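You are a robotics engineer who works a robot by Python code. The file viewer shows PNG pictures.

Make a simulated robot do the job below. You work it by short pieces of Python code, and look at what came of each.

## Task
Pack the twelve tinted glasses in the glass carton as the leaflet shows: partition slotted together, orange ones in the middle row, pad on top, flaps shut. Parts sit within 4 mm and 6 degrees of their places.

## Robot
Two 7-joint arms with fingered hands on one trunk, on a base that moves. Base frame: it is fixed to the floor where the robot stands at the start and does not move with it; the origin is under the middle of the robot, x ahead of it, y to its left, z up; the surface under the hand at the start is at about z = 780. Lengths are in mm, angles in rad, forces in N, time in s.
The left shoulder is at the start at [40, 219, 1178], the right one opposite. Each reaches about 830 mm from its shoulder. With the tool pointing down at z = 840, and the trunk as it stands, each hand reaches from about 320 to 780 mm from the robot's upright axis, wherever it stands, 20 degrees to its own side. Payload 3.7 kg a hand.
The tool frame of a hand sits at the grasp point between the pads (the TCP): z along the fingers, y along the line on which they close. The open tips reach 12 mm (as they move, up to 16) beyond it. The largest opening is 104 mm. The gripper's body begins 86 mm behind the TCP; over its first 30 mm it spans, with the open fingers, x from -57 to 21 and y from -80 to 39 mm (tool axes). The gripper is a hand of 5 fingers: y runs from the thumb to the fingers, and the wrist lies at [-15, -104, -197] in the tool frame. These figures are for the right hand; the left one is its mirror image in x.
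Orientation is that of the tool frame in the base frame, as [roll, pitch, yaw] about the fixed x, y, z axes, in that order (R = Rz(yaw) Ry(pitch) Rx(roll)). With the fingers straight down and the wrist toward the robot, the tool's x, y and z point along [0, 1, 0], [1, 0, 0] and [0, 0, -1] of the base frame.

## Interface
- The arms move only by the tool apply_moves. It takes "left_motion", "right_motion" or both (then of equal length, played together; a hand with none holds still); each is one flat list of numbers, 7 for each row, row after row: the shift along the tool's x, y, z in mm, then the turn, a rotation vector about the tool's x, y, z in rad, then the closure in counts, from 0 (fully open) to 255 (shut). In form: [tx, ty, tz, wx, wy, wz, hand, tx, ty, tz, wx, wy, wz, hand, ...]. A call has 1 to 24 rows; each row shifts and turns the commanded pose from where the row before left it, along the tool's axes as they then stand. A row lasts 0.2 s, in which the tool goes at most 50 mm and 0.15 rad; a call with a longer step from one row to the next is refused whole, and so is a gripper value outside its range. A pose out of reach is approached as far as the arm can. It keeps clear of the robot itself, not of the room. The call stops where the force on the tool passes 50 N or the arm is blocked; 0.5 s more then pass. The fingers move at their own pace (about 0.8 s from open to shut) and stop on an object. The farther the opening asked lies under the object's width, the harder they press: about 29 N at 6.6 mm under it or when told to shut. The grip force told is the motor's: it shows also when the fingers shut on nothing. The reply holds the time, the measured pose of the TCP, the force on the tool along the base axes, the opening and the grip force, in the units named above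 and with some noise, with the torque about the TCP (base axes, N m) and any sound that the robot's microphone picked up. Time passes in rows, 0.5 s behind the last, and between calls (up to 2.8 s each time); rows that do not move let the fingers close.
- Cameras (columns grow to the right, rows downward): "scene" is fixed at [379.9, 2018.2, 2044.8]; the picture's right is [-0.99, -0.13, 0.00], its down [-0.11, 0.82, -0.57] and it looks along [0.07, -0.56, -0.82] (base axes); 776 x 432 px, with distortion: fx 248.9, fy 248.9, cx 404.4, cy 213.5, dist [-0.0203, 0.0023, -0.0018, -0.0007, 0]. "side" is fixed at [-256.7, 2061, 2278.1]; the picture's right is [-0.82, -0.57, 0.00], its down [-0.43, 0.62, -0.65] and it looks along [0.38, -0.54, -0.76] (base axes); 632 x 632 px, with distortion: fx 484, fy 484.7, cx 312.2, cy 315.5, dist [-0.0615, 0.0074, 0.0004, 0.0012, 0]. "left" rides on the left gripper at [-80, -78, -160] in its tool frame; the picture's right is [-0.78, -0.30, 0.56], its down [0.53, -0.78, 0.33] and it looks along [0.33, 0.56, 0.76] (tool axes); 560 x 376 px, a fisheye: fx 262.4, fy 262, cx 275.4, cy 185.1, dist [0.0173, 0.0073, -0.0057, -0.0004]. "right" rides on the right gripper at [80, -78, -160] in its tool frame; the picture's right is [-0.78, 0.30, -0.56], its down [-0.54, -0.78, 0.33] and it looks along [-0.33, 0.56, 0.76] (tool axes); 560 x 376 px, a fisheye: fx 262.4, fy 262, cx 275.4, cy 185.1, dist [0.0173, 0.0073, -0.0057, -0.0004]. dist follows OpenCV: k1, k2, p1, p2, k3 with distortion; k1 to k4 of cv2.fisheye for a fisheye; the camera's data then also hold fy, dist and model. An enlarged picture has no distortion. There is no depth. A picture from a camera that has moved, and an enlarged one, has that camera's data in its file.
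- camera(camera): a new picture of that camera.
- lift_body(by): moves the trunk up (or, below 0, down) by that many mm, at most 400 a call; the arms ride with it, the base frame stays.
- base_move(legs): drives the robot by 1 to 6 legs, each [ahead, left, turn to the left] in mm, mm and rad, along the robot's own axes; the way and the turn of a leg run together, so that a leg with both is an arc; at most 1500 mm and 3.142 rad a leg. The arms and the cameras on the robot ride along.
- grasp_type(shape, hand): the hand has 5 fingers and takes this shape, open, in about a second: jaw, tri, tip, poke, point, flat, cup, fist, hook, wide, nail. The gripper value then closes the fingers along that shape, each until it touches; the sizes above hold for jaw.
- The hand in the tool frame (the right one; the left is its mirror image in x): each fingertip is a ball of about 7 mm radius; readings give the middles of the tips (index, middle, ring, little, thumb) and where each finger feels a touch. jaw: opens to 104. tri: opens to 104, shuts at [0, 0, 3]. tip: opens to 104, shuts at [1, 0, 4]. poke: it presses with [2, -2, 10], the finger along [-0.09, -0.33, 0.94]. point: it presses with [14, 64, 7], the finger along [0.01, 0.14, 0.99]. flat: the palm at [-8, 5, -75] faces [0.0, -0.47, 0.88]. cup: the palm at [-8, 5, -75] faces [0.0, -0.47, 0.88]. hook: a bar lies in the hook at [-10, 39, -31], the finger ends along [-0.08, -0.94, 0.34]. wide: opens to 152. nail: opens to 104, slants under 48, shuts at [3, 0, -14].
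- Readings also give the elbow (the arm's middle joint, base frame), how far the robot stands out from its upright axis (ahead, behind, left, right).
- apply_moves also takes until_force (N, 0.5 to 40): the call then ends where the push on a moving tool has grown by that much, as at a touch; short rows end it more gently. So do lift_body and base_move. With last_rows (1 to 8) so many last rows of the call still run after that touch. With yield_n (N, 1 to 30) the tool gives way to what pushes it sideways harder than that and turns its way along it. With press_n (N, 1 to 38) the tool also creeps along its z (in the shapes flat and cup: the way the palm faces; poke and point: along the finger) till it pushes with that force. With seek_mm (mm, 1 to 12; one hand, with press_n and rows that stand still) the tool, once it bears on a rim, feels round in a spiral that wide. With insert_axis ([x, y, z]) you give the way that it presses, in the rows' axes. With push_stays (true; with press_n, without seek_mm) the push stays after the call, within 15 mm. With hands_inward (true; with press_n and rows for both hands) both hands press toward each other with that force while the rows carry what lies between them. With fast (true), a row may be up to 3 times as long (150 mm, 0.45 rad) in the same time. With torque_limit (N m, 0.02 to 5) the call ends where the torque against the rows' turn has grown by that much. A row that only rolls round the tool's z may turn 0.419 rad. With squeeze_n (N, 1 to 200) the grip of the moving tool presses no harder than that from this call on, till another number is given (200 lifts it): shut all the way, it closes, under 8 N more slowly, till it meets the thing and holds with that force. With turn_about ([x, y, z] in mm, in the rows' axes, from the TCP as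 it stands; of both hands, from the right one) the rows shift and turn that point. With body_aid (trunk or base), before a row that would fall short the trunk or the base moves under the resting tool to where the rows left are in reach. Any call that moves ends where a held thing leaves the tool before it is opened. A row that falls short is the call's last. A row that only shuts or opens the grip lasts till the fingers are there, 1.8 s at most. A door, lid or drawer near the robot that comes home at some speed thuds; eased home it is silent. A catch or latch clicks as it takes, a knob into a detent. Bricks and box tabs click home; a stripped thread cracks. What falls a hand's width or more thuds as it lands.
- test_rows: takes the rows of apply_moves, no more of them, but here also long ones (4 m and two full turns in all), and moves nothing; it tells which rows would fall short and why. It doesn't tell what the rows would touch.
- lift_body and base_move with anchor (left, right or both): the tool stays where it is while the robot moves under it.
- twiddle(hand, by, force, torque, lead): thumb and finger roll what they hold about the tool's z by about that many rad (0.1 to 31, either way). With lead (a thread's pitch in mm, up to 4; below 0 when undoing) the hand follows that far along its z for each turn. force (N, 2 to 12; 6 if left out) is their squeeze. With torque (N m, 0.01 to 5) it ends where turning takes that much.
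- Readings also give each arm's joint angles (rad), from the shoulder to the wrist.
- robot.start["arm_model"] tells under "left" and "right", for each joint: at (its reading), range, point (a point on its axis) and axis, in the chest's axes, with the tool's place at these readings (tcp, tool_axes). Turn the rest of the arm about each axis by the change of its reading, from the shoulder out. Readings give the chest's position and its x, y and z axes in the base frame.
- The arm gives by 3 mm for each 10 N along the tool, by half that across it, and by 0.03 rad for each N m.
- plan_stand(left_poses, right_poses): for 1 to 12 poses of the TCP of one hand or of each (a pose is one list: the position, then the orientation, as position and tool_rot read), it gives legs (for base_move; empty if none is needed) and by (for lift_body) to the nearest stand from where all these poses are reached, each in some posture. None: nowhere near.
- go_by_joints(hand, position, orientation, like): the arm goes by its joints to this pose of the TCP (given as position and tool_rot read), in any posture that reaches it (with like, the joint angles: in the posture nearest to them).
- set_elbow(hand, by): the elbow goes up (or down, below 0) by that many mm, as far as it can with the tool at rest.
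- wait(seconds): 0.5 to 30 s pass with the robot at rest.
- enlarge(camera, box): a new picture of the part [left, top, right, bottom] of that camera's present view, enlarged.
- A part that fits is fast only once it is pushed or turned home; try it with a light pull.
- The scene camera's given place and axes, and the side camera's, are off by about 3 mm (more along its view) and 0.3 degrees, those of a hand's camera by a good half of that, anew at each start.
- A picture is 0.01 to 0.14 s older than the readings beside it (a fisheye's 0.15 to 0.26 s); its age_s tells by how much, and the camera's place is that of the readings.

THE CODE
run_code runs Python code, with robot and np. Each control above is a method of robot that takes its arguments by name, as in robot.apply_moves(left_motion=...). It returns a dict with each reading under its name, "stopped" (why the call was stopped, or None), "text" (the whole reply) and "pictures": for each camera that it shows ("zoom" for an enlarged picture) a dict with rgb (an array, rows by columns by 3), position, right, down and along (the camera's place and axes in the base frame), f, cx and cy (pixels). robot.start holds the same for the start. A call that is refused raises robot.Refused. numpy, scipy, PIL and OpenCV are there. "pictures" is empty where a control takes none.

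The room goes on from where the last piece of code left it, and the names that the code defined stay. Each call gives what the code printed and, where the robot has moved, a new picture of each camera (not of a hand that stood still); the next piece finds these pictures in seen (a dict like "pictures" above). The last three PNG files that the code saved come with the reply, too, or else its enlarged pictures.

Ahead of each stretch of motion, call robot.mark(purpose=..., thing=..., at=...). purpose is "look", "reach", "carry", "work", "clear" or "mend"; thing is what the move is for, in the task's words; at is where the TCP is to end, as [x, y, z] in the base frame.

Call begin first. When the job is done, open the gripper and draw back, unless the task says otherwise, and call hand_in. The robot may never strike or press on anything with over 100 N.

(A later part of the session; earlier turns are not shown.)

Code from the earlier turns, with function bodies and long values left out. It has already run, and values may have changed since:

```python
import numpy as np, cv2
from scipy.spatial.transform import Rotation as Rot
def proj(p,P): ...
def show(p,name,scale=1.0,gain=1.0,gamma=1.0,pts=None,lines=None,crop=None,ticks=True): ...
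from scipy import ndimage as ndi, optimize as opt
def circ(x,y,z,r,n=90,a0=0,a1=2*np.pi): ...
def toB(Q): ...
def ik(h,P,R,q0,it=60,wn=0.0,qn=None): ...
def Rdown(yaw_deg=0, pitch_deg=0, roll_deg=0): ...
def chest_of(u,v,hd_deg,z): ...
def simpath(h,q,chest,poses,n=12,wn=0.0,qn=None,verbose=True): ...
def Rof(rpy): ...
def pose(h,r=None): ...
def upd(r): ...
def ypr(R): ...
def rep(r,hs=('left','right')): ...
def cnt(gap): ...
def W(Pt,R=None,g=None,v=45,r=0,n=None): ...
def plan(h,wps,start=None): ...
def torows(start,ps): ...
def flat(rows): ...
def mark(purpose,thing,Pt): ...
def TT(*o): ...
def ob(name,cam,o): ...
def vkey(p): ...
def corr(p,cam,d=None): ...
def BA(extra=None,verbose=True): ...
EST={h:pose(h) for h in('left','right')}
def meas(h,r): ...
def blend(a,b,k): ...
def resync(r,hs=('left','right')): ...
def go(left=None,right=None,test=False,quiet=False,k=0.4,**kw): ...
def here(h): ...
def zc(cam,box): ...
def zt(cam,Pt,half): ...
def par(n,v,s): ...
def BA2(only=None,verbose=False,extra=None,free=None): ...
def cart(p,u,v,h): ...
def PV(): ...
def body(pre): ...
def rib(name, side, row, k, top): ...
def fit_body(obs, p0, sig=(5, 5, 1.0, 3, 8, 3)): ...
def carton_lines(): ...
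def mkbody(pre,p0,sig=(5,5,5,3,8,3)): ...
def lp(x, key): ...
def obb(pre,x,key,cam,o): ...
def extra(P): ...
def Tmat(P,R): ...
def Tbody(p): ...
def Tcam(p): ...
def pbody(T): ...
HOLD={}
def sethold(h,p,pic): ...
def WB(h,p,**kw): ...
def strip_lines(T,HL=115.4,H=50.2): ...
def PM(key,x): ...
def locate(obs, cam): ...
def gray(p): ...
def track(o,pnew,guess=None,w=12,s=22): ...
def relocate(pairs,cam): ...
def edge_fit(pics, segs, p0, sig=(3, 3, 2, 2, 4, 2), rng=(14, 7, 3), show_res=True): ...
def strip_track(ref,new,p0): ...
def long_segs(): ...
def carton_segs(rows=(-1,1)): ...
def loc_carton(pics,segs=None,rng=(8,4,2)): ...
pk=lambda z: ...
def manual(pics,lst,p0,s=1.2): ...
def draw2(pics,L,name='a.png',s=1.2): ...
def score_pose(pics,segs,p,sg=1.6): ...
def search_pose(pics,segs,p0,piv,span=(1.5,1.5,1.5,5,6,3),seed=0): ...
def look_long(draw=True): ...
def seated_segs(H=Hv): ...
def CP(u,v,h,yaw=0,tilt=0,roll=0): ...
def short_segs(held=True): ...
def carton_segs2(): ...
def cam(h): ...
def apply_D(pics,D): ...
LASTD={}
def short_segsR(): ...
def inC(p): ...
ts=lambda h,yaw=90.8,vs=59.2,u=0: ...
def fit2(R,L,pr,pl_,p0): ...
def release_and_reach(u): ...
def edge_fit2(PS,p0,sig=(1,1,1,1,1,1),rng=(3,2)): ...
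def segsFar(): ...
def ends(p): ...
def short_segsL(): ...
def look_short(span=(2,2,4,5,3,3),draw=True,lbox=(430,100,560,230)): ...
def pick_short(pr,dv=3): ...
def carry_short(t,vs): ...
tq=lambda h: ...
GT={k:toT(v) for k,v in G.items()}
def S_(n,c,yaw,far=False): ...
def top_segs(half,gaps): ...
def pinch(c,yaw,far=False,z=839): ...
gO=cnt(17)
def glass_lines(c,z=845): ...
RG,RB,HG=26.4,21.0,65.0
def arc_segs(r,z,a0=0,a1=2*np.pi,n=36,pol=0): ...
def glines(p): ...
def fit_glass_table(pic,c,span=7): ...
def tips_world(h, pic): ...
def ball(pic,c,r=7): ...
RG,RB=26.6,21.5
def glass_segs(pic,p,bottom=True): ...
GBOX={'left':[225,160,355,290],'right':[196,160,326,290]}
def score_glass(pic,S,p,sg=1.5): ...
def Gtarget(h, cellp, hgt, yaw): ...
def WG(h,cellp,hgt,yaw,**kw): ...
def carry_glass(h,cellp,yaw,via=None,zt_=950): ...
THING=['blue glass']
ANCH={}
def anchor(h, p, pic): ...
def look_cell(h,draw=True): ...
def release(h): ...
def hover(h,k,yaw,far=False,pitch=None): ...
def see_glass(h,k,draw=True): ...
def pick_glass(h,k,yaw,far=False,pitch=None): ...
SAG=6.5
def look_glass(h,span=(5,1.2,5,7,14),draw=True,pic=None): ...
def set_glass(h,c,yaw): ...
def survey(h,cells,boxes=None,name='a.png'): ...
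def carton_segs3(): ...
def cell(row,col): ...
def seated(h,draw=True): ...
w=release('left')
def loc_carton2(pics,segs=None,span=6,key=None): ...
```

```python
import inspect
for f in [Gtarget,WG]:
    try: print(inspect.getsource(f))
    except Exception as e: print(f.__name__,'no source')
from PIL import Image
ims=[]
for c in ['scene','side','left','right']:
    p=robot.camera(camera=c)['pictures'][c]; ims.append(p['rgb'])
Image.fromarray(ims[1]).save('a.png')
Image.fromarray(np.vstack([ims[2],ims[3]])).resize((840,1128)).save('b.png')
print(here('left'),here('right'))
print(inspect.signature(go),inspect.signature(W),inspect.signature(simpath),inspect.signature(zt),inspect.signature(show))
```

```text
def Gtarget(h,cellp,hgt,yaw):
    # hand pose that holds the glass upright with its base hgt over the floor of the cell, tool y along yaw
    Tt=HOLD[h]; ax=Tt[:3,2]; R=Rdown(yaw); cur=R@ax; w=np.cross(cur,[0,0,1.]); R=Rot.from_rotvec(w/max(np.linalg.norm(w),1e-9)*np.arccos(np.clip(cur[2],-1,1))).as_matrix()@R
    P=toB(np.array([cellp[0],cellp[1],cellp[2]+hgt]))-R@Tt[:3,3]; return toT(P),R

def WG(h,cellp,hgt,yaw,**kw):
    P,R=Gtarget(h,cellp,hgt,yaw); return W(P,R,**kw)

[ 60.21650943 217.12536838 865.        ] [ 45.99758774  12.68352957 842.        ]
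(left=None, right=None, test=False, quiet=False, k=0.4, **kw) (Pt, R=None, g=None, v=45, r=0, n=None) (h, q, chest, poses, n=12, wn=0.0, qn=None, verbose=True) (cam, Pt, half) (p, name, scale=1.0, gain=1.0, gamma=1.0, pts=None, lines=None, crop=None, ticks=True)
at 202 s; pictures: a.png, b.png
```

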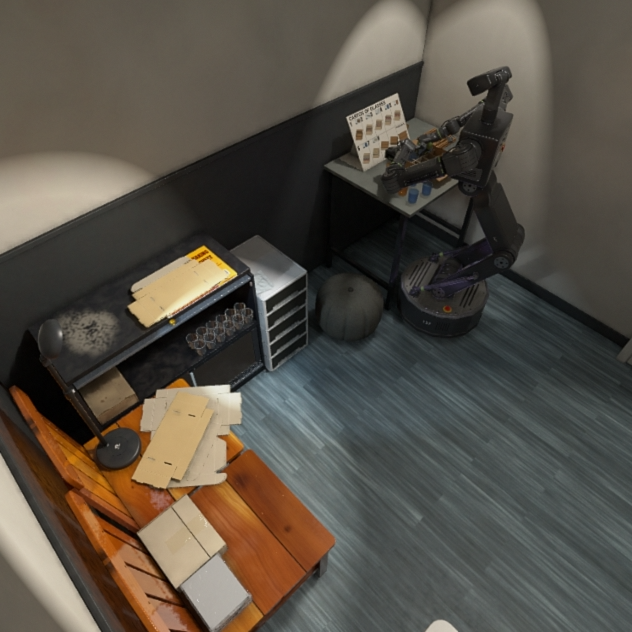

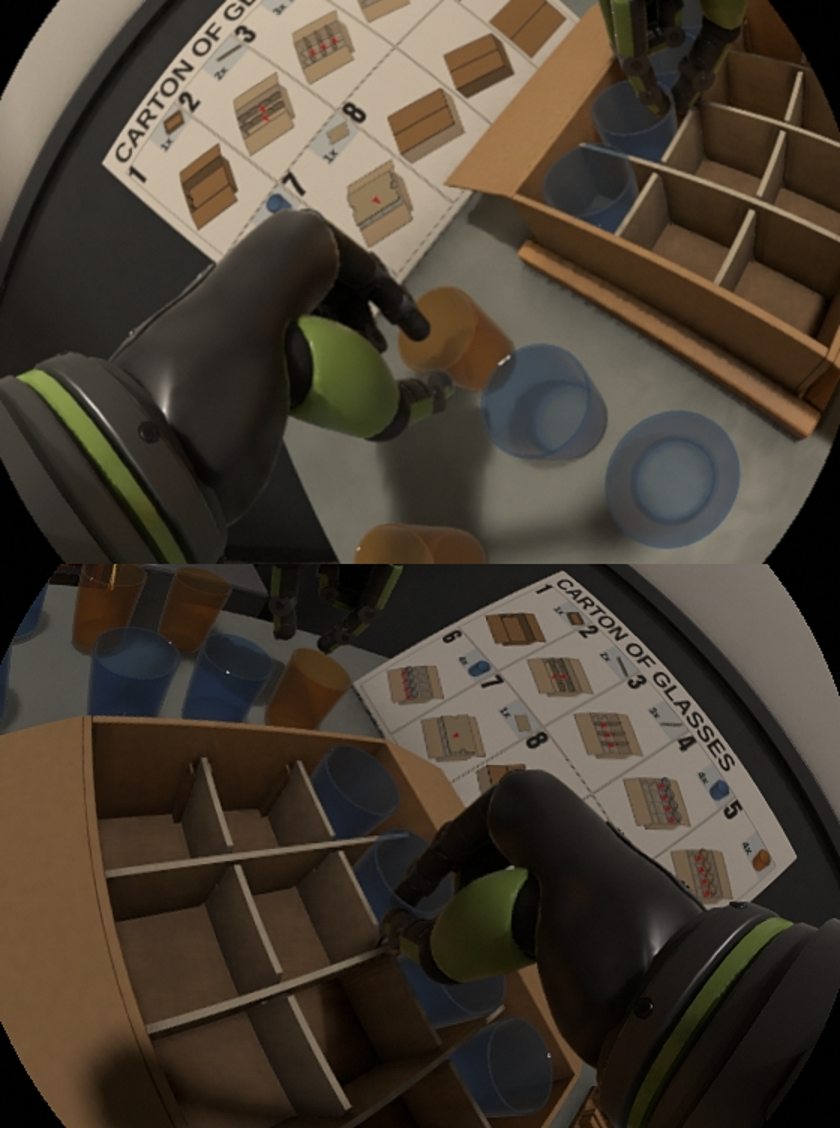

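```python
w=release('right')
path=[w[3],W([195,-225,925],r=50)]+hover('right','o4',-10)
go(right=w[:3]+path,test=True)
r=go(right=w[:3],quiet=True); print(r['stopped'])
THING[0]='orange glass'
mark('reach',THING[0],pinch(GT['o4'],-10))
r=go(right=path)
see_glass('right','o4')
```

```text
25 rows; every row is in reach
right fingertips at the last pose, as now bent (base frame): [[842.0, -486.0, 865.0], [821.0, -490.0, 925.0], [813.0, -504.0, 931.0], [807.0, -514.0, 936.0], [830.0, -482.0, 865.0]]
None
stopped: None | t 207.8 | base [245.4, -17.7, 0.109] chest [246.1, -20.7, 1176.1]
   left_mean force [-0.46, 0.06, -0.01]
   right_mean force [-0.21, 0.44, -0.21]
  right: T [ 285.5 -182.7  865.9] ypr [-10.23   9.32   0.23] F [-0.4, 0.1, 0.6] gap 16.7 grip 0.1 elbow [ -55. -253. 1242.] q [-1.05  2.09  0.32  1.52  0.64 -0.46  1.77]
   est right [ 285.3 -181.7  866. ] [-10.09   9.13   0.09]
n per pic [234] inl 154
o4 seen [ 311.9 -185.9  780.5] was [ 309.8 -185.4] use [ 310.4 -185.9]
at 208 s; pictures: scene, right, side, b.png
```

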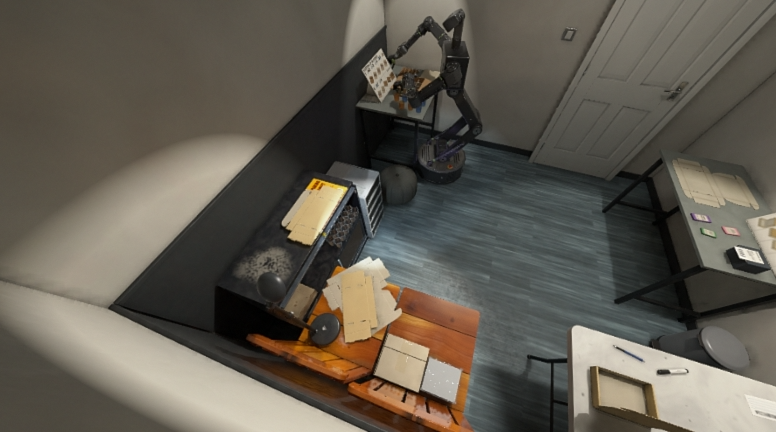

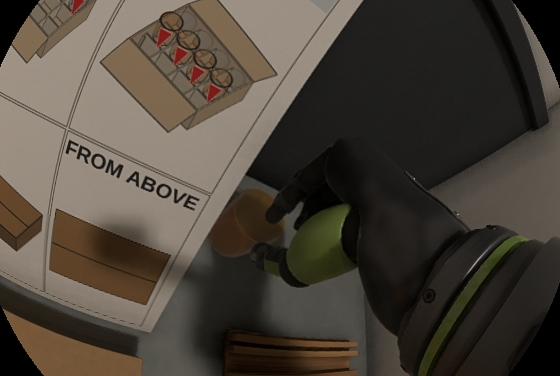

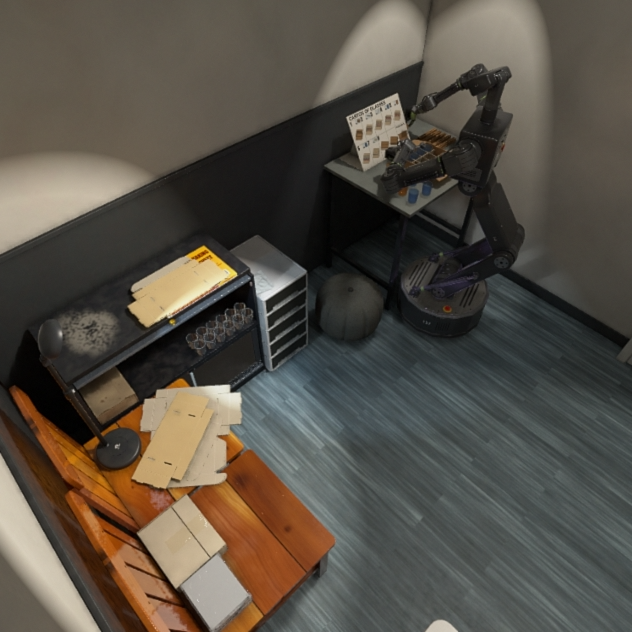

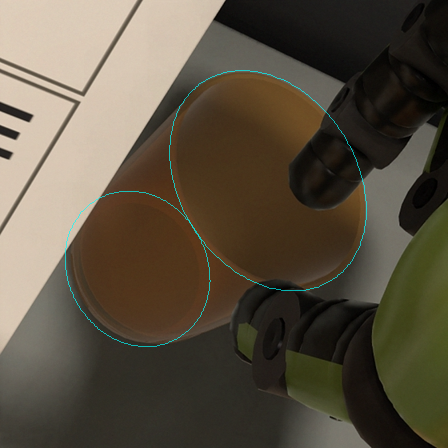

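```python
ok=pick_glass('right','o4',-10); print(ok)
if ok:
    P,R=Gtarget('right',cell(1,0),58,45); print(P)
    t=here('right')
    go(right=[W([t[0],t[1],950],v=22,r=30),W([170,-190,950],Rdown(5,13),v=38,r=60),W([P[0],P[1],950],R,v=38,r=25),W(P,R,v=14)],test=True)
```

```text
touch [[0.8, 2.1, 3.0], None, None, None, [0.7, 0.1, 2.1]] gap 1.3 grip 9.8
at pinch [1.2 3.2] 75
True
[-13.08400015  67.89482774 900.64928202]
20 rows; right hand would fall short: row 14, 15, 16 (row 14: joint 4 at its end (1 is at the shoulder); short by 7.0 mm and 0.017 rad; the last pose is in reach with the trunk moved by 50.0 mm; with body_aid the robot looks for a place from which the rows are in reach)
right fingertips at the last pose, as now bent (base frame): [[597.0, -177.0, 897.0], [582.0, -198.0, 948.0], [587.0, -215.0, 954.0], [591.0, -225.0, 960.0], [587.0, -185.0, 896.0]]
at 211 s; pictures: scene, right, side, 394_zoom.png
```

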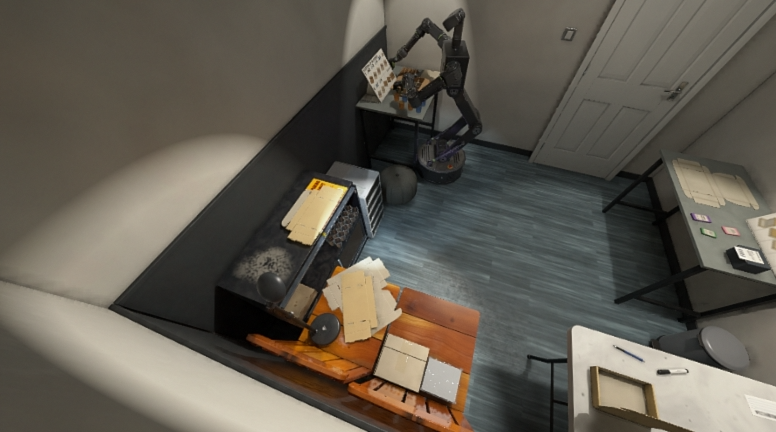

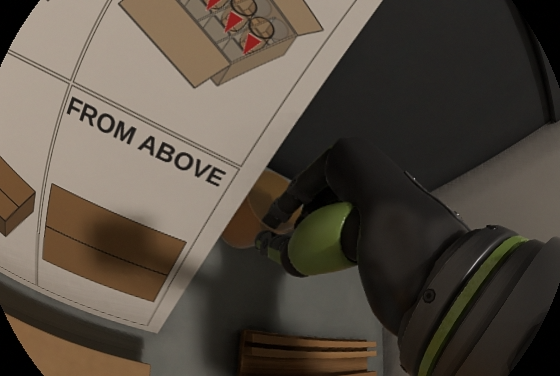

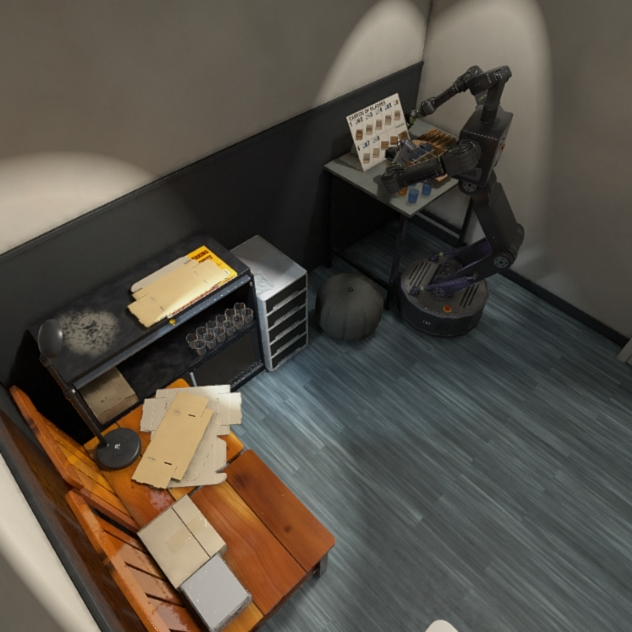

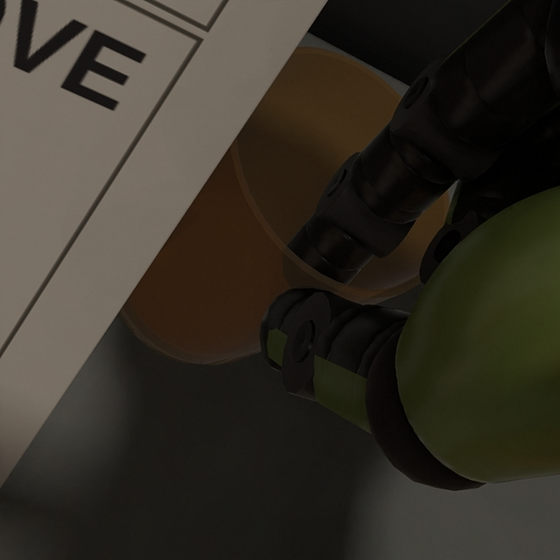

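```python
t=here('right'); P,R=Gtarget('right',cell(1,0),58,45)
path=[W([t[0],t[1],945],v=22,r=30),W([175,-185,945],Rdown(5,13),v=38,r=60),W([P[0]+25,P[1]-35,930],R,v=38,r=15),W([P[0],P[1],926],R,v=25,r=8),W(P,R,v=12),W(P,R,n=2)]
go(right=path,test=True)
```

```text
21 rows; right hand would fall short: row 15, 16, 17 (row 15: joint 4 at its end (1 is at the shoulder); short by 18.0 mm and 0.035 rad; the last pose is in reach with the trunk moved by 50.0 mm; with body_aid the robot looks for a place from which the rows are in reach)
right fingertips at the last pose, as now bent (base frame): [[597.0, -177.0, 897.0], [582.0, -198.0, 948.0], [587.0, -215.0, 955.0], [591.0, -225.0, 960.0], [587.0, -185.0, 896.0]]
at 211 s; pictures: scene, side
```

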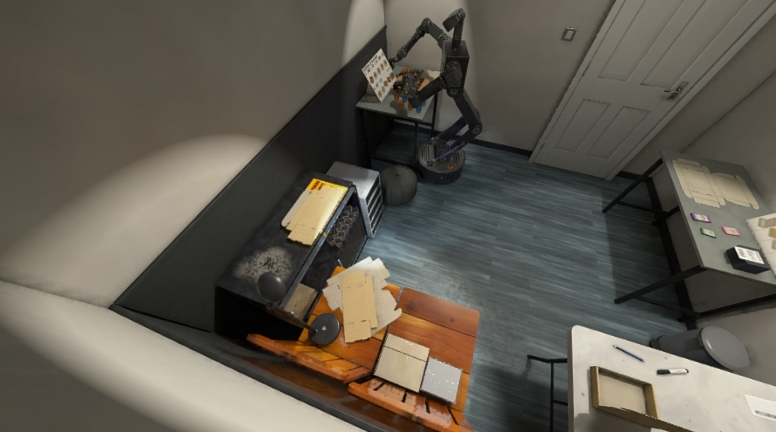

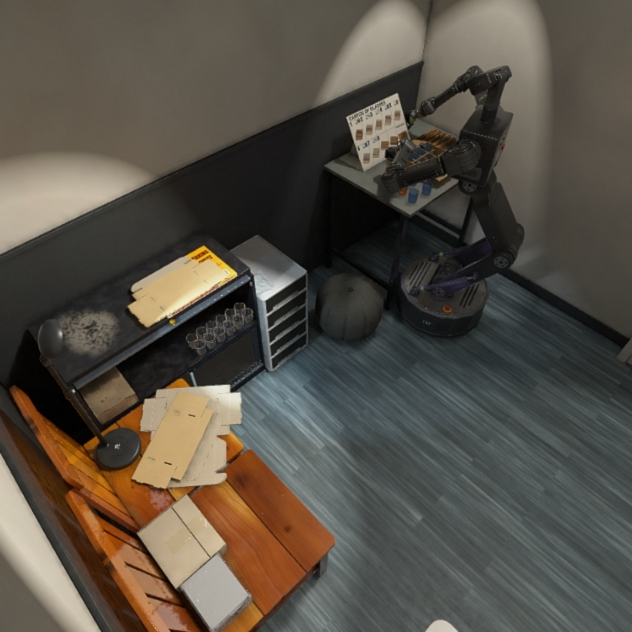

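```python
print(see_glass('left','o3',draw=False))
ok=pick_glass('left','o3',-25); print(ok)
if ok:
    tl,tr=here('left'),here('right'); mark('carry',THING[0],Gtarget('left',cell(1,3),0,-45)[0])
    r=go(left=[W([tl[0],tl[1],945],v=22)],right=[W([tr[0],tr[1],945],v=22)])
```

```text
n per pic [233] inl 143
o3 seen [ 83.1 206.3 781.2] was [ 82.5 206.7] use [ 82.5 206.9]
True
touch [[-1.1, 0.6, 3.8], None, None, None, [-0.3, -1.7, 3.5]] gap 0.2 grip 10.3
at pinch [-4.8 -4.4] 96
True
stopped: None | t 216.1 | base [245.4, -17.7, 0.109] chest [246.4, -19.1, 1177.7]
   left_touch [[-1.2, 1.3, 3.0], None, None, None, [-0.2, -2.1, 3.8]]
   right_touch [[1.0, 2.1, 3.3], None, None, None, [0.4, -1.2, 3.0]]
  left: T [ 59.4 216.8 945.2] ypr [-24.89   9.14   0.17] F [0.1, -0.4, -1.5] gap 0.2 grip 10.1 elbow [-170.  554. 1071.] q [ 1.2   0.35 -1.35  1.97  0.68 -1.22  0.85]
  right: T [ 285.7 -181.6  944.8] ypr [-9.64  8.8   0.12] F [-0.5, 0.4, -1.0] gap 1.4 grip 10.0 elbow [ -66. -219. 1322.] q [-0.72  2.29 -0.04  1.59  0.88 -0.33  1.73]
   est left [ 59.8 217.4 945.1] [-24.91   9.11   0.14]
   est right [ 285.8 -181.5  944.9] [-9.71  8.83  0.05]
at 216 s; pictures: scene, right, left, side, 400_zoom.png, 403_zoom.png
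```

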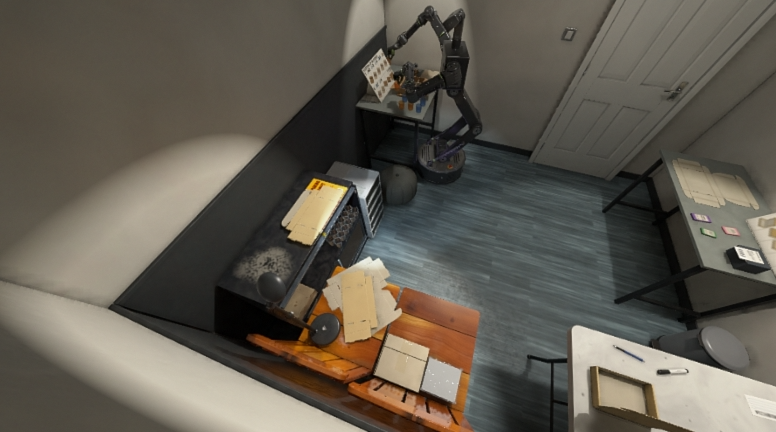

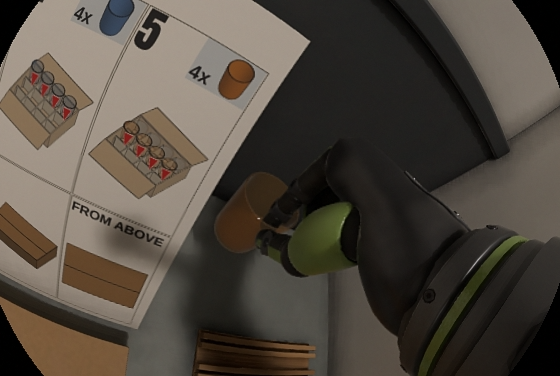

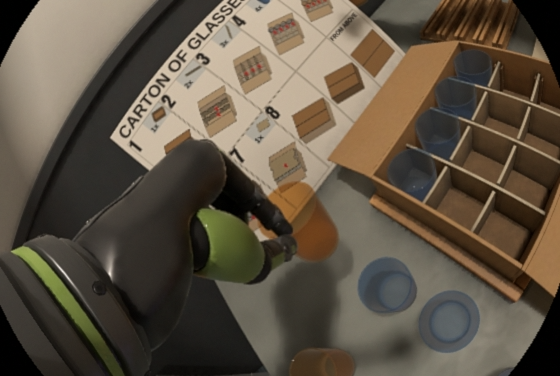

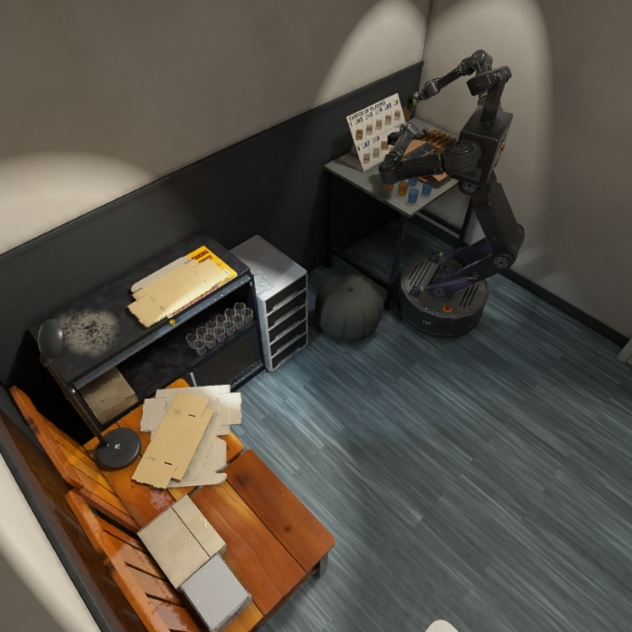

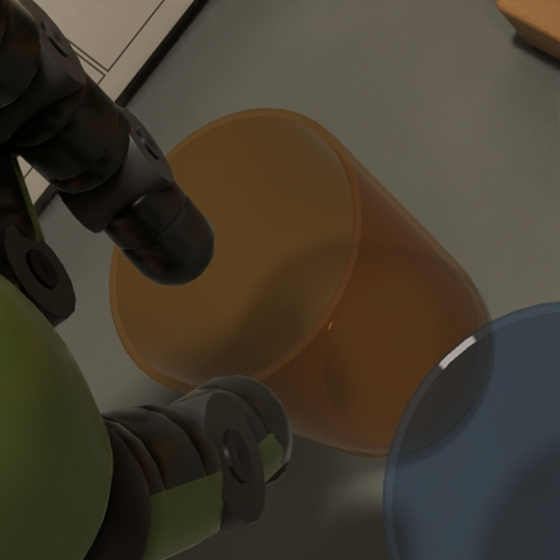

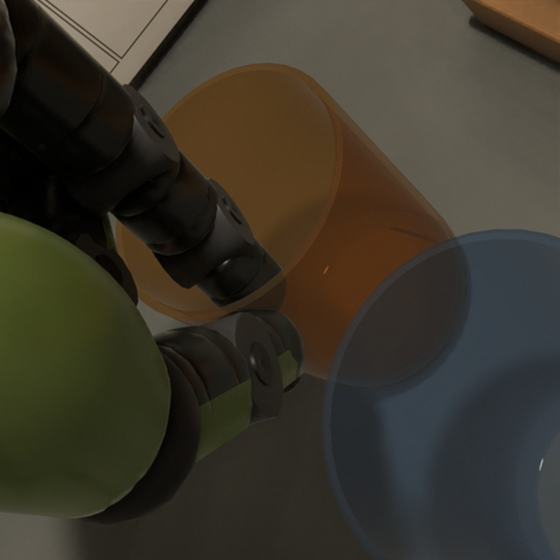

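```python
def reanchor(h,dx,dy,far=False):
    Tc,piv,Th=ANCH[h]; D=Tmat([dx,dy,0],np.eye(3)); Tc=Tc@D; Th=Th@D
    q=(np.linalg.inv(Th)@np.array([0,0,1.5,1]))[:3]; q[:2]*=25/np.linalg.norm(q[:2]); ANCH[h]=(Tc,q,Th)
    Pv=Tmat(q,np.eye(3)); Sg=Pv@Tmat([0,0,0],Rot.from_euler('X',SAG*(1 if far else -1),degrees=True).as_matrix())@np.linalg.inv(Pv)
    HOLD[h]=Th@Sg; HOLD[h+'c']=Tc@Sg
reanchor('left',-5.7,3.3)
pl,zl=look_glass('left',draw=False); pr,zr=look_glass('right',draw=False)
show(zl,'a.png',1.0,gain=1.8,lines=glines(pl),ticks=False); show(zr,'b.png',1.0,gain=1.8,lines=glines(pr),ticks=False)
print(HOLD['left'].round(2),HOLD['right'].round(2))
```

```text
glass [ 73.8 206.  880.1] tilt 10.3 | since pick [-1.2 -0.1 -3.5 -4.8 -9.3] score 81
glass [ 306.7 -180.2  881.4] tilt 5.0 | since pick [-2.6  0.  -1.5 -1.6 -4.8] score 116
[[-1.00e+00 -1.00e-02  8.00e-02 -4.54e+00]
 [ 1.00e-02  9.50e-01  3.10e-01  7.03e+00]
 [-8.00e-02  3.10e-01 -9.50e-01  6.69e+01]
 [ 0.00e+00  0.00e+00  0.00e+00  1.00e+00]] [[-1.000e+00 -0.000e+00  3.000e-02  4.770e+00]
 [ 0.000e+00  9.700e-01  2.400e-01  1.041e+01]
 [-3.000e-02  2.400e-01 -9.700e-01  6.590e+01]
 [ 0.000e+00  0.000e+00  0.000e+00  1.000e+00]]
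at 216 s; pictures: a.png, b.png
```

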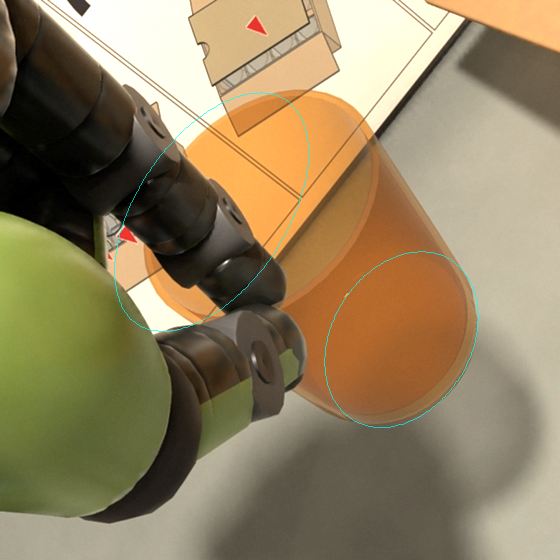

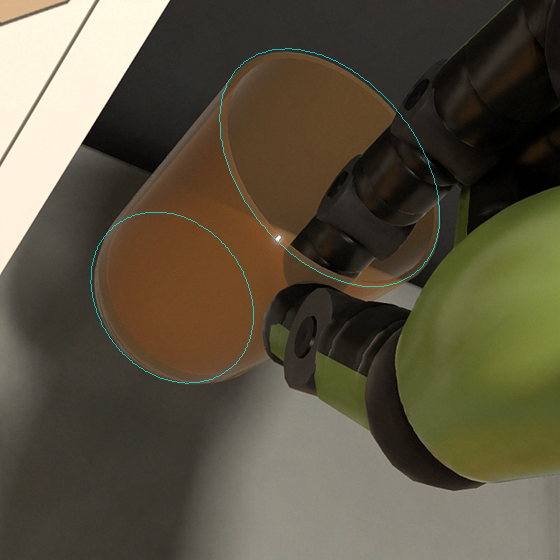

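```python
z=zl; T0=Tcam(z)@HOLD['leftc']
rim=np.array([[147,255],[160,295],[200,318],[300,92],[345,100],[372,130],[378,175],[360,230],[320,280],[250,105],[200,145]],float)
base=np.array([[477,315],[465,370],[430,410],[385,427],[350,418]],float)
def mkp(x): return T0@Tmat(x[:3],Rot.from_euler('YX',x[3:5],degrees=True).as_matrix())
def res(x):
    T=mkp(x); out=[]
    for pts,(hh,rr) in((rim,(HG,RG)),(base,(1,RB))):
        uv=proj(z,circ(0,0,hh,rr,720)@T[:3,:3].T+T[:3,3]); out+=[np.linalg.norm(uv-p,axis=1).min() for p in pts]
    q=(np.linalg.inv(T)@Tmat(*EST['left'])@np.array([0,0,1.5,1]))[:3]
    return np.array(out+[3*(np.hypot(q[0],q[1])-25)])
s=min((opt.minimize(lambda x:(res(x)**2).sum(),np.random.RandomState(i).randn(5)*3,method='Powell') for i in range(5)),key=lambda s:s.fun); print(s.x.round(1),s.fun)
p=pbody(mkp(s.x)); S=glass_segs(z,p)
s2=opt.minimize(lambda x:-score_glass(z,S,pbody(mkp(x))),s.x,method='Nelder-Mead'); print(s2.x.round(1),s2.fun)
p=pbody(mkp(s2.x)); T=mkp(s2.x); print(p.round(1), (np.linalg.inv(Tmat(*EST['left']))@T).round(2), (np.linalg.inv(T)@Tmat(*EST['left'])@np.array([0,0,1.5,1])).round(1))
show(z,'a.png',1.0,gain=1.8,lines=glines(p),ticks=False)
```

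```text
[-4.2  4.1 -4.6 11.1  4.1] 158.64391993588345
[-4.1  3.1 -2.1 11.8  4.5] -109.82965087890625
[  77.9  208.3  877.2 -116.7    6.9   -4.7] [[-9.900e-01 -2.000e-02 -1.200e-01 -7.300e-01]
 [-5.000e-02  9.700e-01  2.300e-01  9.270e+00]
 [ 1.100e-01  2.400e-01 -9.600e-01  7.026e+01]
 [ 0.000e+00  0.000e+00  0.000e+00  1.000e+00]] [ -7.9 -25.4  64.1   1. ]
at 216 s; pictures: a.png
```

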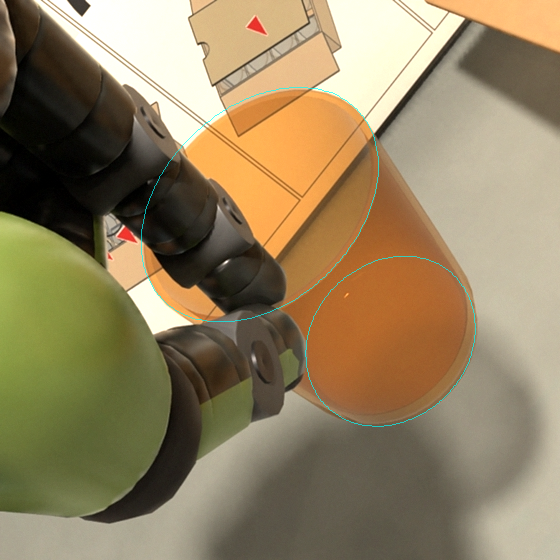

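```python
a=zc('left',[250,195,320,265]); b=zc('right',[231,190,301,260])
Image.fromarray(np.hstack([np.clip(a['rgb']*1.8,0,255).astype(np.uint8),np.clip(b['rgb']*2.2,0,255).astype(np.uint8)])).save('a.png')
c=zt('side',[70,210,920],70); Image.fromarray(np.clip(c['rgb']*1.5,0,255).astype(np.uint8)).save('b.png')
```

```text
at 216 s; pictures: a.png, b.png
```

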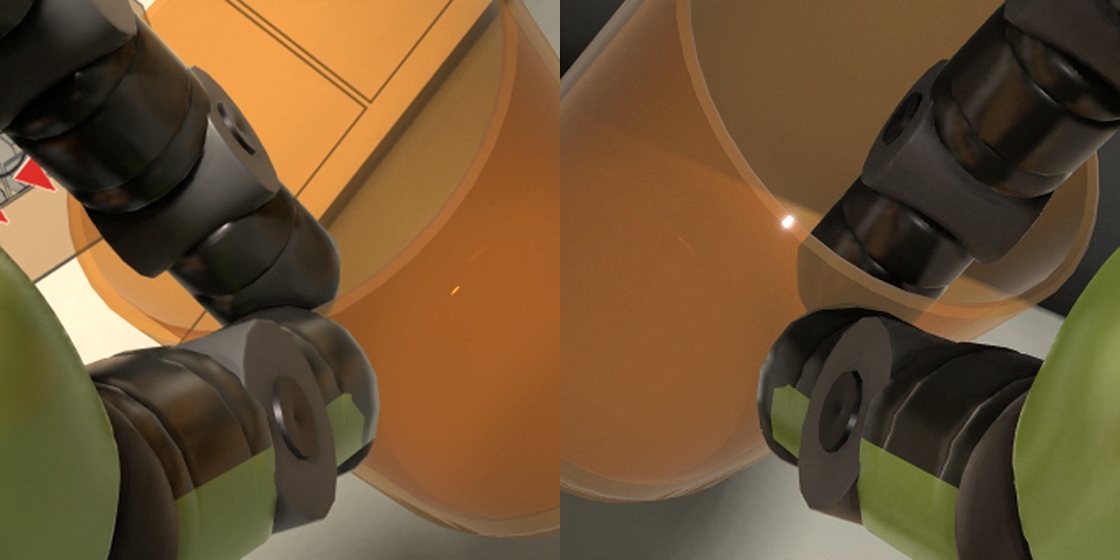

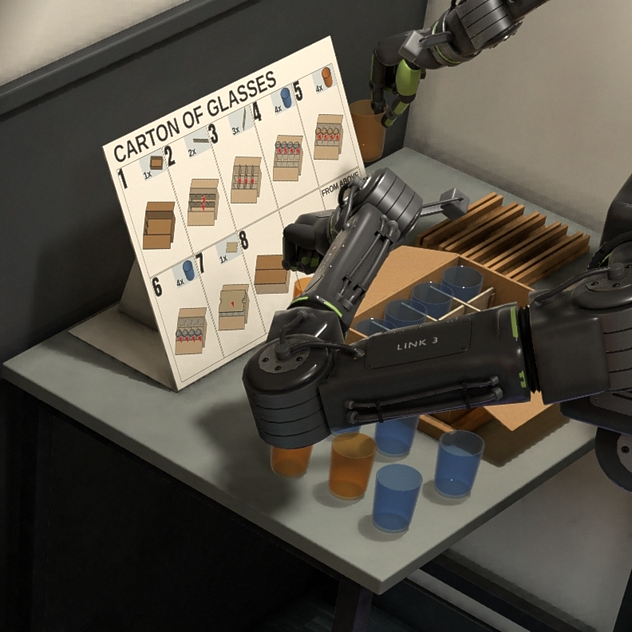

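```python
t=here('left'); mark('mend',THING[0],[t[0],t[1],847])
r=go(left=[W([t[0]+1,t[1],905],v=14),W([t[0]+2,t[1],862],v=11)],quiet=True); print(r['stopped'],r.get('left_touch'))
r=go(left=[W([t[0]+2,t[1],846],v=3),W([t[0]+2,t[1],846],n=2)],until_force=2.0)
z=zc('left',GBOX['left']); show(z,'a.png',1.0,gain=1.8,ticks=False)
```

```text
None [[-0.6, 1.0, 2.7], None, None, None, [0.2, -1.9, 3.8]]
stopped: stopped in row 7 (left hand): the force on the tool changed by as much as was asked; the commanded pose now lies on the row's line, as far along as the tool got | t 219.8 | base [245.4, -17.7, 0.109] chest [246.6, -19.5, 1177.2]
   left_touch [[-1.0, 1.3, 3.9], None, None, None, [-1.1, -2.6, 3.0]]
   right_touch [[1.0, 2.4, 2.8], None, None, None, [1.1, -0.6, 2.7]]
  left: T [ 62.1 216.7 848.9] ypr [-24.89   9.14   0.17] F [0.5, -0.5, -0.9] gap 0.2 grip 10.2 elbow [-190.  546. 1020.] q [ 1.02  0.36 -1.45  1.86  0.48 -1.04  0.86]
   est left [ 62.1 216.7 848.9] [-24.89   9.14   0.17]
at 220 s; pictures: scene, left, side, a.png
```

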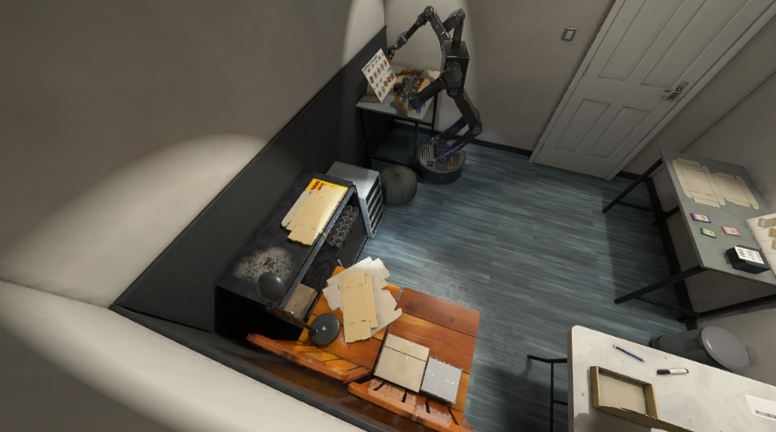

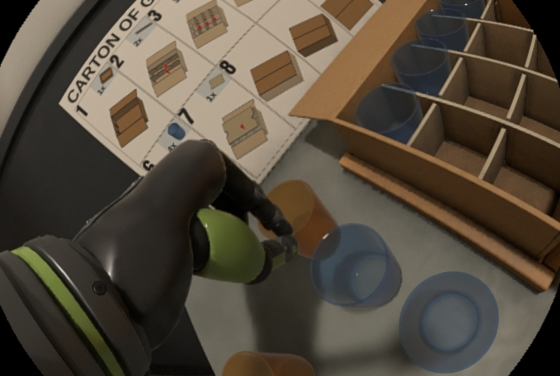

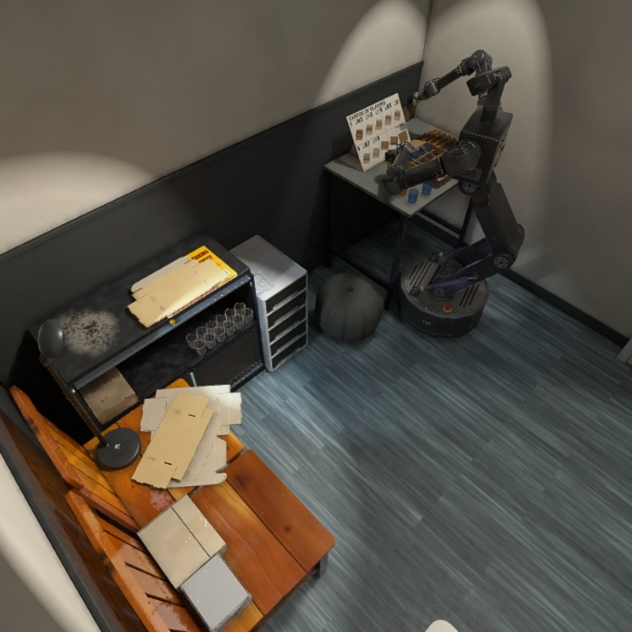

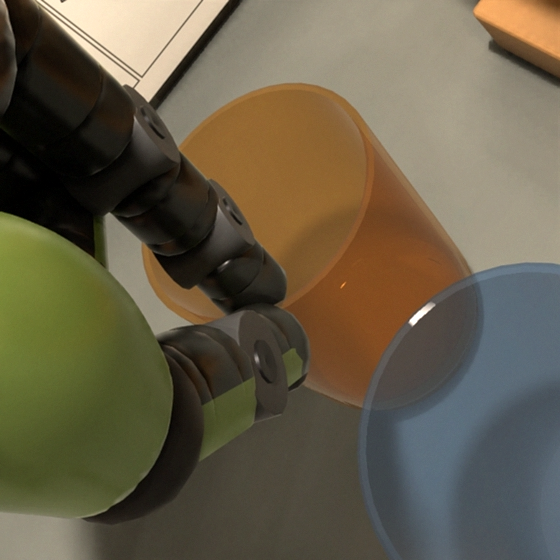

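```python
t=here('left')
r=go(left=[W(t+[0,0,-1],g=gO,n=2),W(t+[0,0,-1],n=2)])
GT['o3'][:2]=[80,205]
print(see_glass('left','o3'))
```

```text
stopped: None | t 221.8 | base [245.4, -17.7, 0.109] chest [246.5, -19.4, 1177.2]
   left_mean force [-0.38, -0.08, 0.09]
   right_mean force [0.16, -0.19, -0.91]
   right_touch [[1.2, 2.2, 3.4], None, None, None, [0.8, -0.8, 3.4]]
  left: T [ 62.8 217.3 847. ] ypr [-24.89   9.14   0.17] F [-0.3, 0.1, 0.5] gap 14.8 grip 0.1 elbow [-191.  548. 1017.] q [ 1.02  0.36 -1.45  1.86  0.47 -1.04  0.86]
   est left [ 62.4 217.  847.5] [-24.89   9.14   0.17]
n per pic [235] inl 140
o3 seen [ 78.5 205.8 780.1] was [ 80. 205.] use [ 77.9 206.4]
True
at 222 s; pictures: scene, left, side, b.png
```

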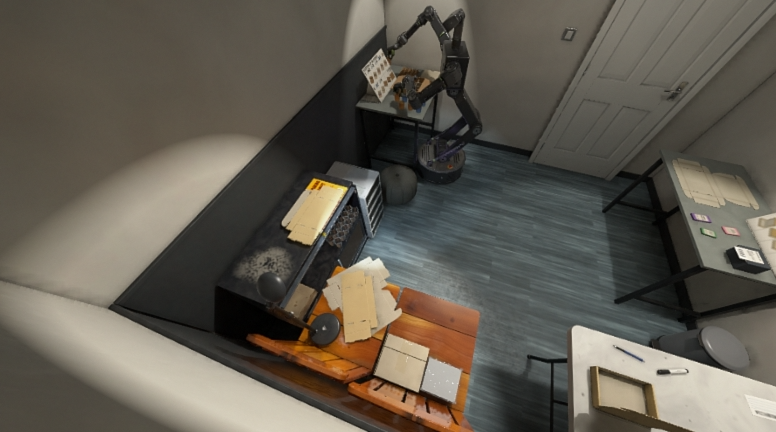

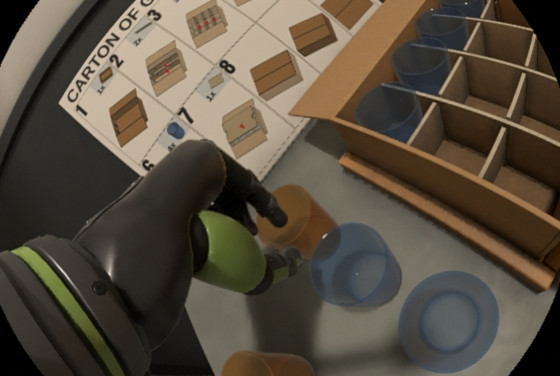

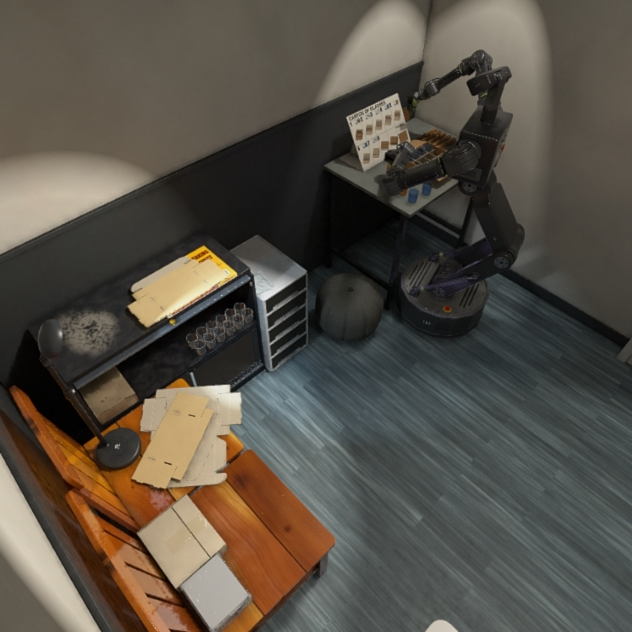

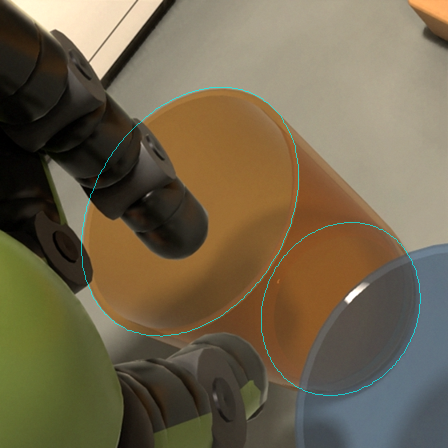

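```python
def pinch_check(h,k,far=False,draw=True):
    z=zc(h,GBOX[h]); p0=np.array([*GT[k][:2],780,0,0,0.]); S=glass_segs(z,p0)
    s=opt.differential_evolution(lambda x:-score_glass(z,S,p0+np.array([*x,0,0,0,0])),[(-8,8)]*2,popsize=25,maxiter=30,seed=0,polish=False)
    p=p0+np.array([*s.x,0,0,0,0]); print('at pinch',s.x.round(1),round(-s.fun)); anchor(h,p,z); reanchor(h,0,0,far)
    if draw: show(z,'a.png',0.8,gain=1.8,lines=glines(p),ticks=False)
    return s.x
tp=pinch(GT['o3'],-25,False,837.5); mark('mend',THING[0],tp)
r=go(left=[W(tp+[0,0,8],n=1),W(tp,v=4)],until_force=2.5,quiet=True); print(r['stopped'])
if not r['stopped']:
    r=go(left=[W(tp,g=255,n=2),W(tp,n=2)],squeeze_n=10)
    pinch_check('left','o3')
```

```text
None
stopped: None | t 224.5 | base [245.4, -17.7, 0.109] chest [246.4, -19.3, 1177.2]
   left_mean force [-0.28, 0.26, 0.27]
   left_touch [[-2.3, 0.6, 1.7], None, None, None, [-0.8, -1.7, 1.0]]
   right_mean force [0.46, -0.08, -0.4]
   right_touch [[1.0, 3.2, 2.7], None, None, None, [0.4, -0.8, 2.6]]
  left: T [ 54.6 214.8 838.1] ypr [-24.89   9.14   0.17] F [-0.5, -0.2, -0.2] gap 10.3 grip 10.5 elbow [-199.  547. 1010.] q [ 0.99  0.37 -1.46  1.86  0.44 -1.03  0.87]
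   est left [ 55.  216.1 837.7] [-24.89   9.14   0.17]
at pinch [-3.4 -0.5] 107
at 225 s; pictures: scene, left, side, a.png
```

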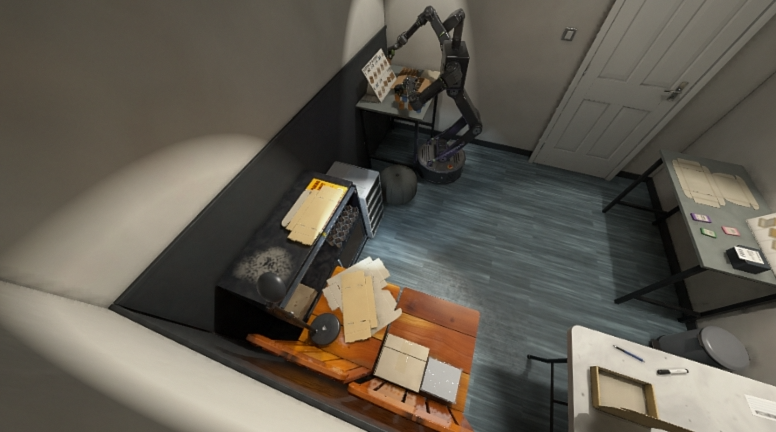

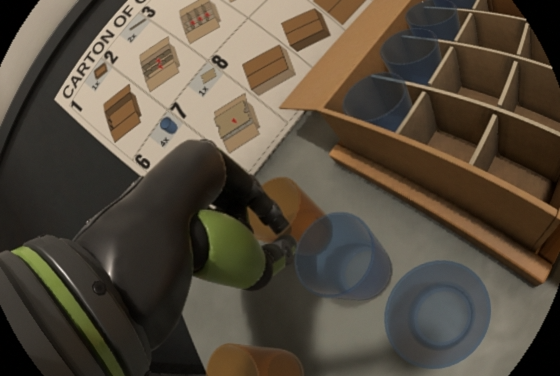

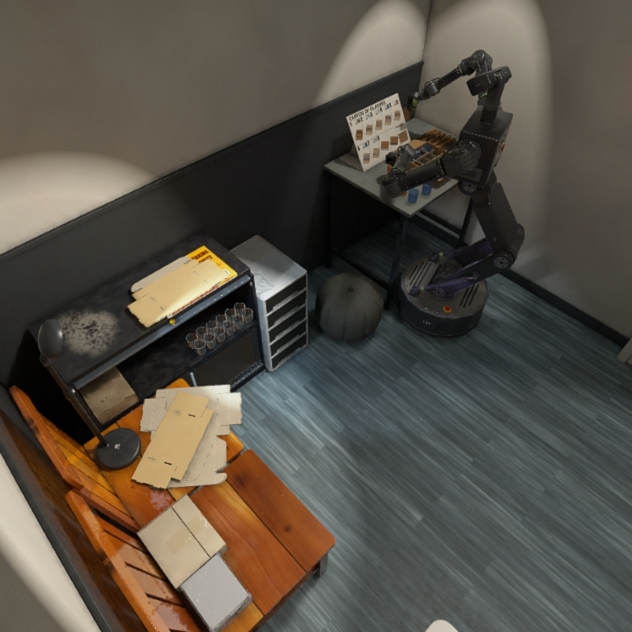

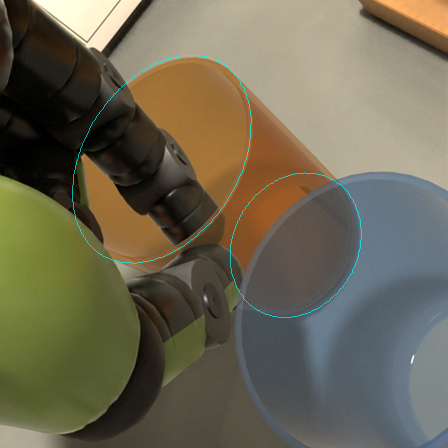

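```python
print(r['text'])
a=zc('left',[250,195,320,265]); Image.fromarray(np.clip(a['rgb']*2.2,0,255).astype(np.uint8)).save('a.png')
```

```text
clock: 224.5
left_position: [687.3, -51.3, 838.1]
left_tool_rot: [2.982, -0.003, 0.937]
left_ft_force: [-0.5, -0.2, -0.2]
left_mean force: [-0.28, 0.26, 0.27]
left_torque: [-0.01, 0.01, -0.02]
left_finger_gap: 10.3
left_finger_force: 10.5
left_shape: tip
left_fingertips: [[-1.7, 6.1, 1.8], [8.1, -2.8, -57.1], [25.3, -5.6, -64.3], [36.5, -6.2, -70.0], [-1.5, -6.7, 1.0]]
left_touch: [[-2.3, 0.6, 1.7], -, -, -, [-0.8, -1.7, 1.0]]
left_joint angles: [0.993, 0.368, -1.463, 1.862, 0.438, -1.033, 0.867]
left_elbow: [504.5, 324.8, 1009.7]
right_position: [834.9, -485.4, 943.6]
right_tool_rot: [2.989, 0.0, 1.203]
right_ft_force: [-0.5, 0.8, -0.5]
right_mean force: [0.46, -0.08, -0.4]
right_torque: [0.0, -0.01, 0.01]
right_finger_gap: 1.2
right_finger_force: 10.1
right_shape: tip
right_fingertips: [[0.6, 5.4, 3.4], [-8.4, -2.7, -57.7], [-24.9, -3.3, -66.3], [-37.6, -6.5, -69.7], [0.1, -5.7, 2.4]]
right_touch: [[1.0, 3.2, 2.7], -, -, -, [0.4, -0.8, 2.6]]
right_joint angles: [-0.723, 2.29, -0.045, 1.593, 0.887, -0.325, 1.733]
right_elbow: [480.7, -453.1, 1320.3]
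left joints allow a turn about the tool's z of: [3.491, -1.396]
trunk travel left (down, up): [-414.0, 58.0]
robot x, y, heading: [245.4, -17.7, 0.109]
stands out: [572.0, 334.0, 371.0, 586.0]
chest position: [246.4, -19.3, 1177.2]
chest axes: [[0.9946, 0.1042, -0.0022], [-0.1042, 0.9946, 0.0018], [0.0024, -0.0016, 1.0]]
at 225 s; pictures: a.png
```

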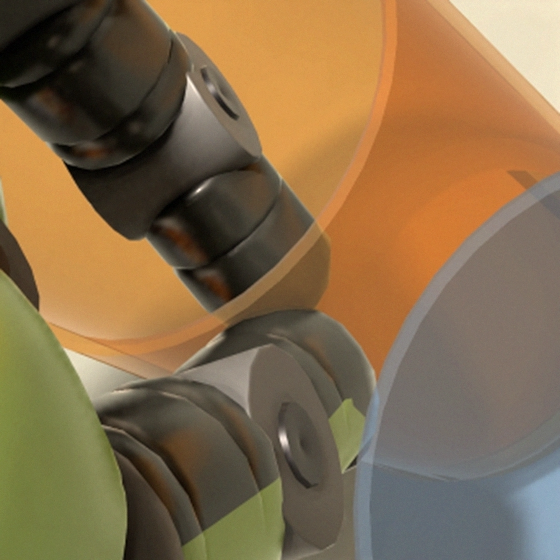

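```python
t=here('left'); mark('carry',THING[0],Gtarget('left',cell(1,3),0,-45)[0])
r=go(left=[W(t+[0,0,18],v=7),W(t+[0,0,18],n=2)]); print(r['left_fingertips'])
a=zc('left',[250,195,320,265]); Image.fromarray(np.clip(a['rgb']*2.2,0,255).astype(np.uint8)).save('b.png')
p,z=look_glass('left')
```

```text
stopped: None | t 225.7 | base [245.4, -17.7, 0.109] chest [246.5, -19.4, 1177.2]
   left_mean force [0.25, -0.31, -0.58]
   left_touch [[-0.8, 1.9, 1.7], None, None, None, [-0.7, -1.1, 2.0]]
   right_mean force [-0.16, -0.01, -0.31]
   right_touch [[0.7, 1.8, 3.3], None, None, None, [0.6, -1.5, 4.3]]
  left: T [ 54.1 216.1 857.1] ypr [-24.89   9.14   0.17] F [1.1, -0.4, -0.6] gap 10.5 grip 9.8 elbow [-198.  549. 1023.] q [ 1.02  0.37 -1.44  1.9   0.48 -1.07  0.86]
   est left [ 54.6 216.1 856.3] [-24.89   9.14   0.17]
[[-1.7, 6.1, 1.8], [8.0, -1.7, -59.3], [25.0, -4.0, -66.1], [37.8, -6.0, -70.9], [-1.5, -6.7, 1.0]]
glass [ 68.4 208.1 797.9] tilt 6.2 | since pick [ 1.2 -0.2  0.4  1.  -6.3] score 108
at 226 s; pictures: scene, left, side, b.png, a.png
```

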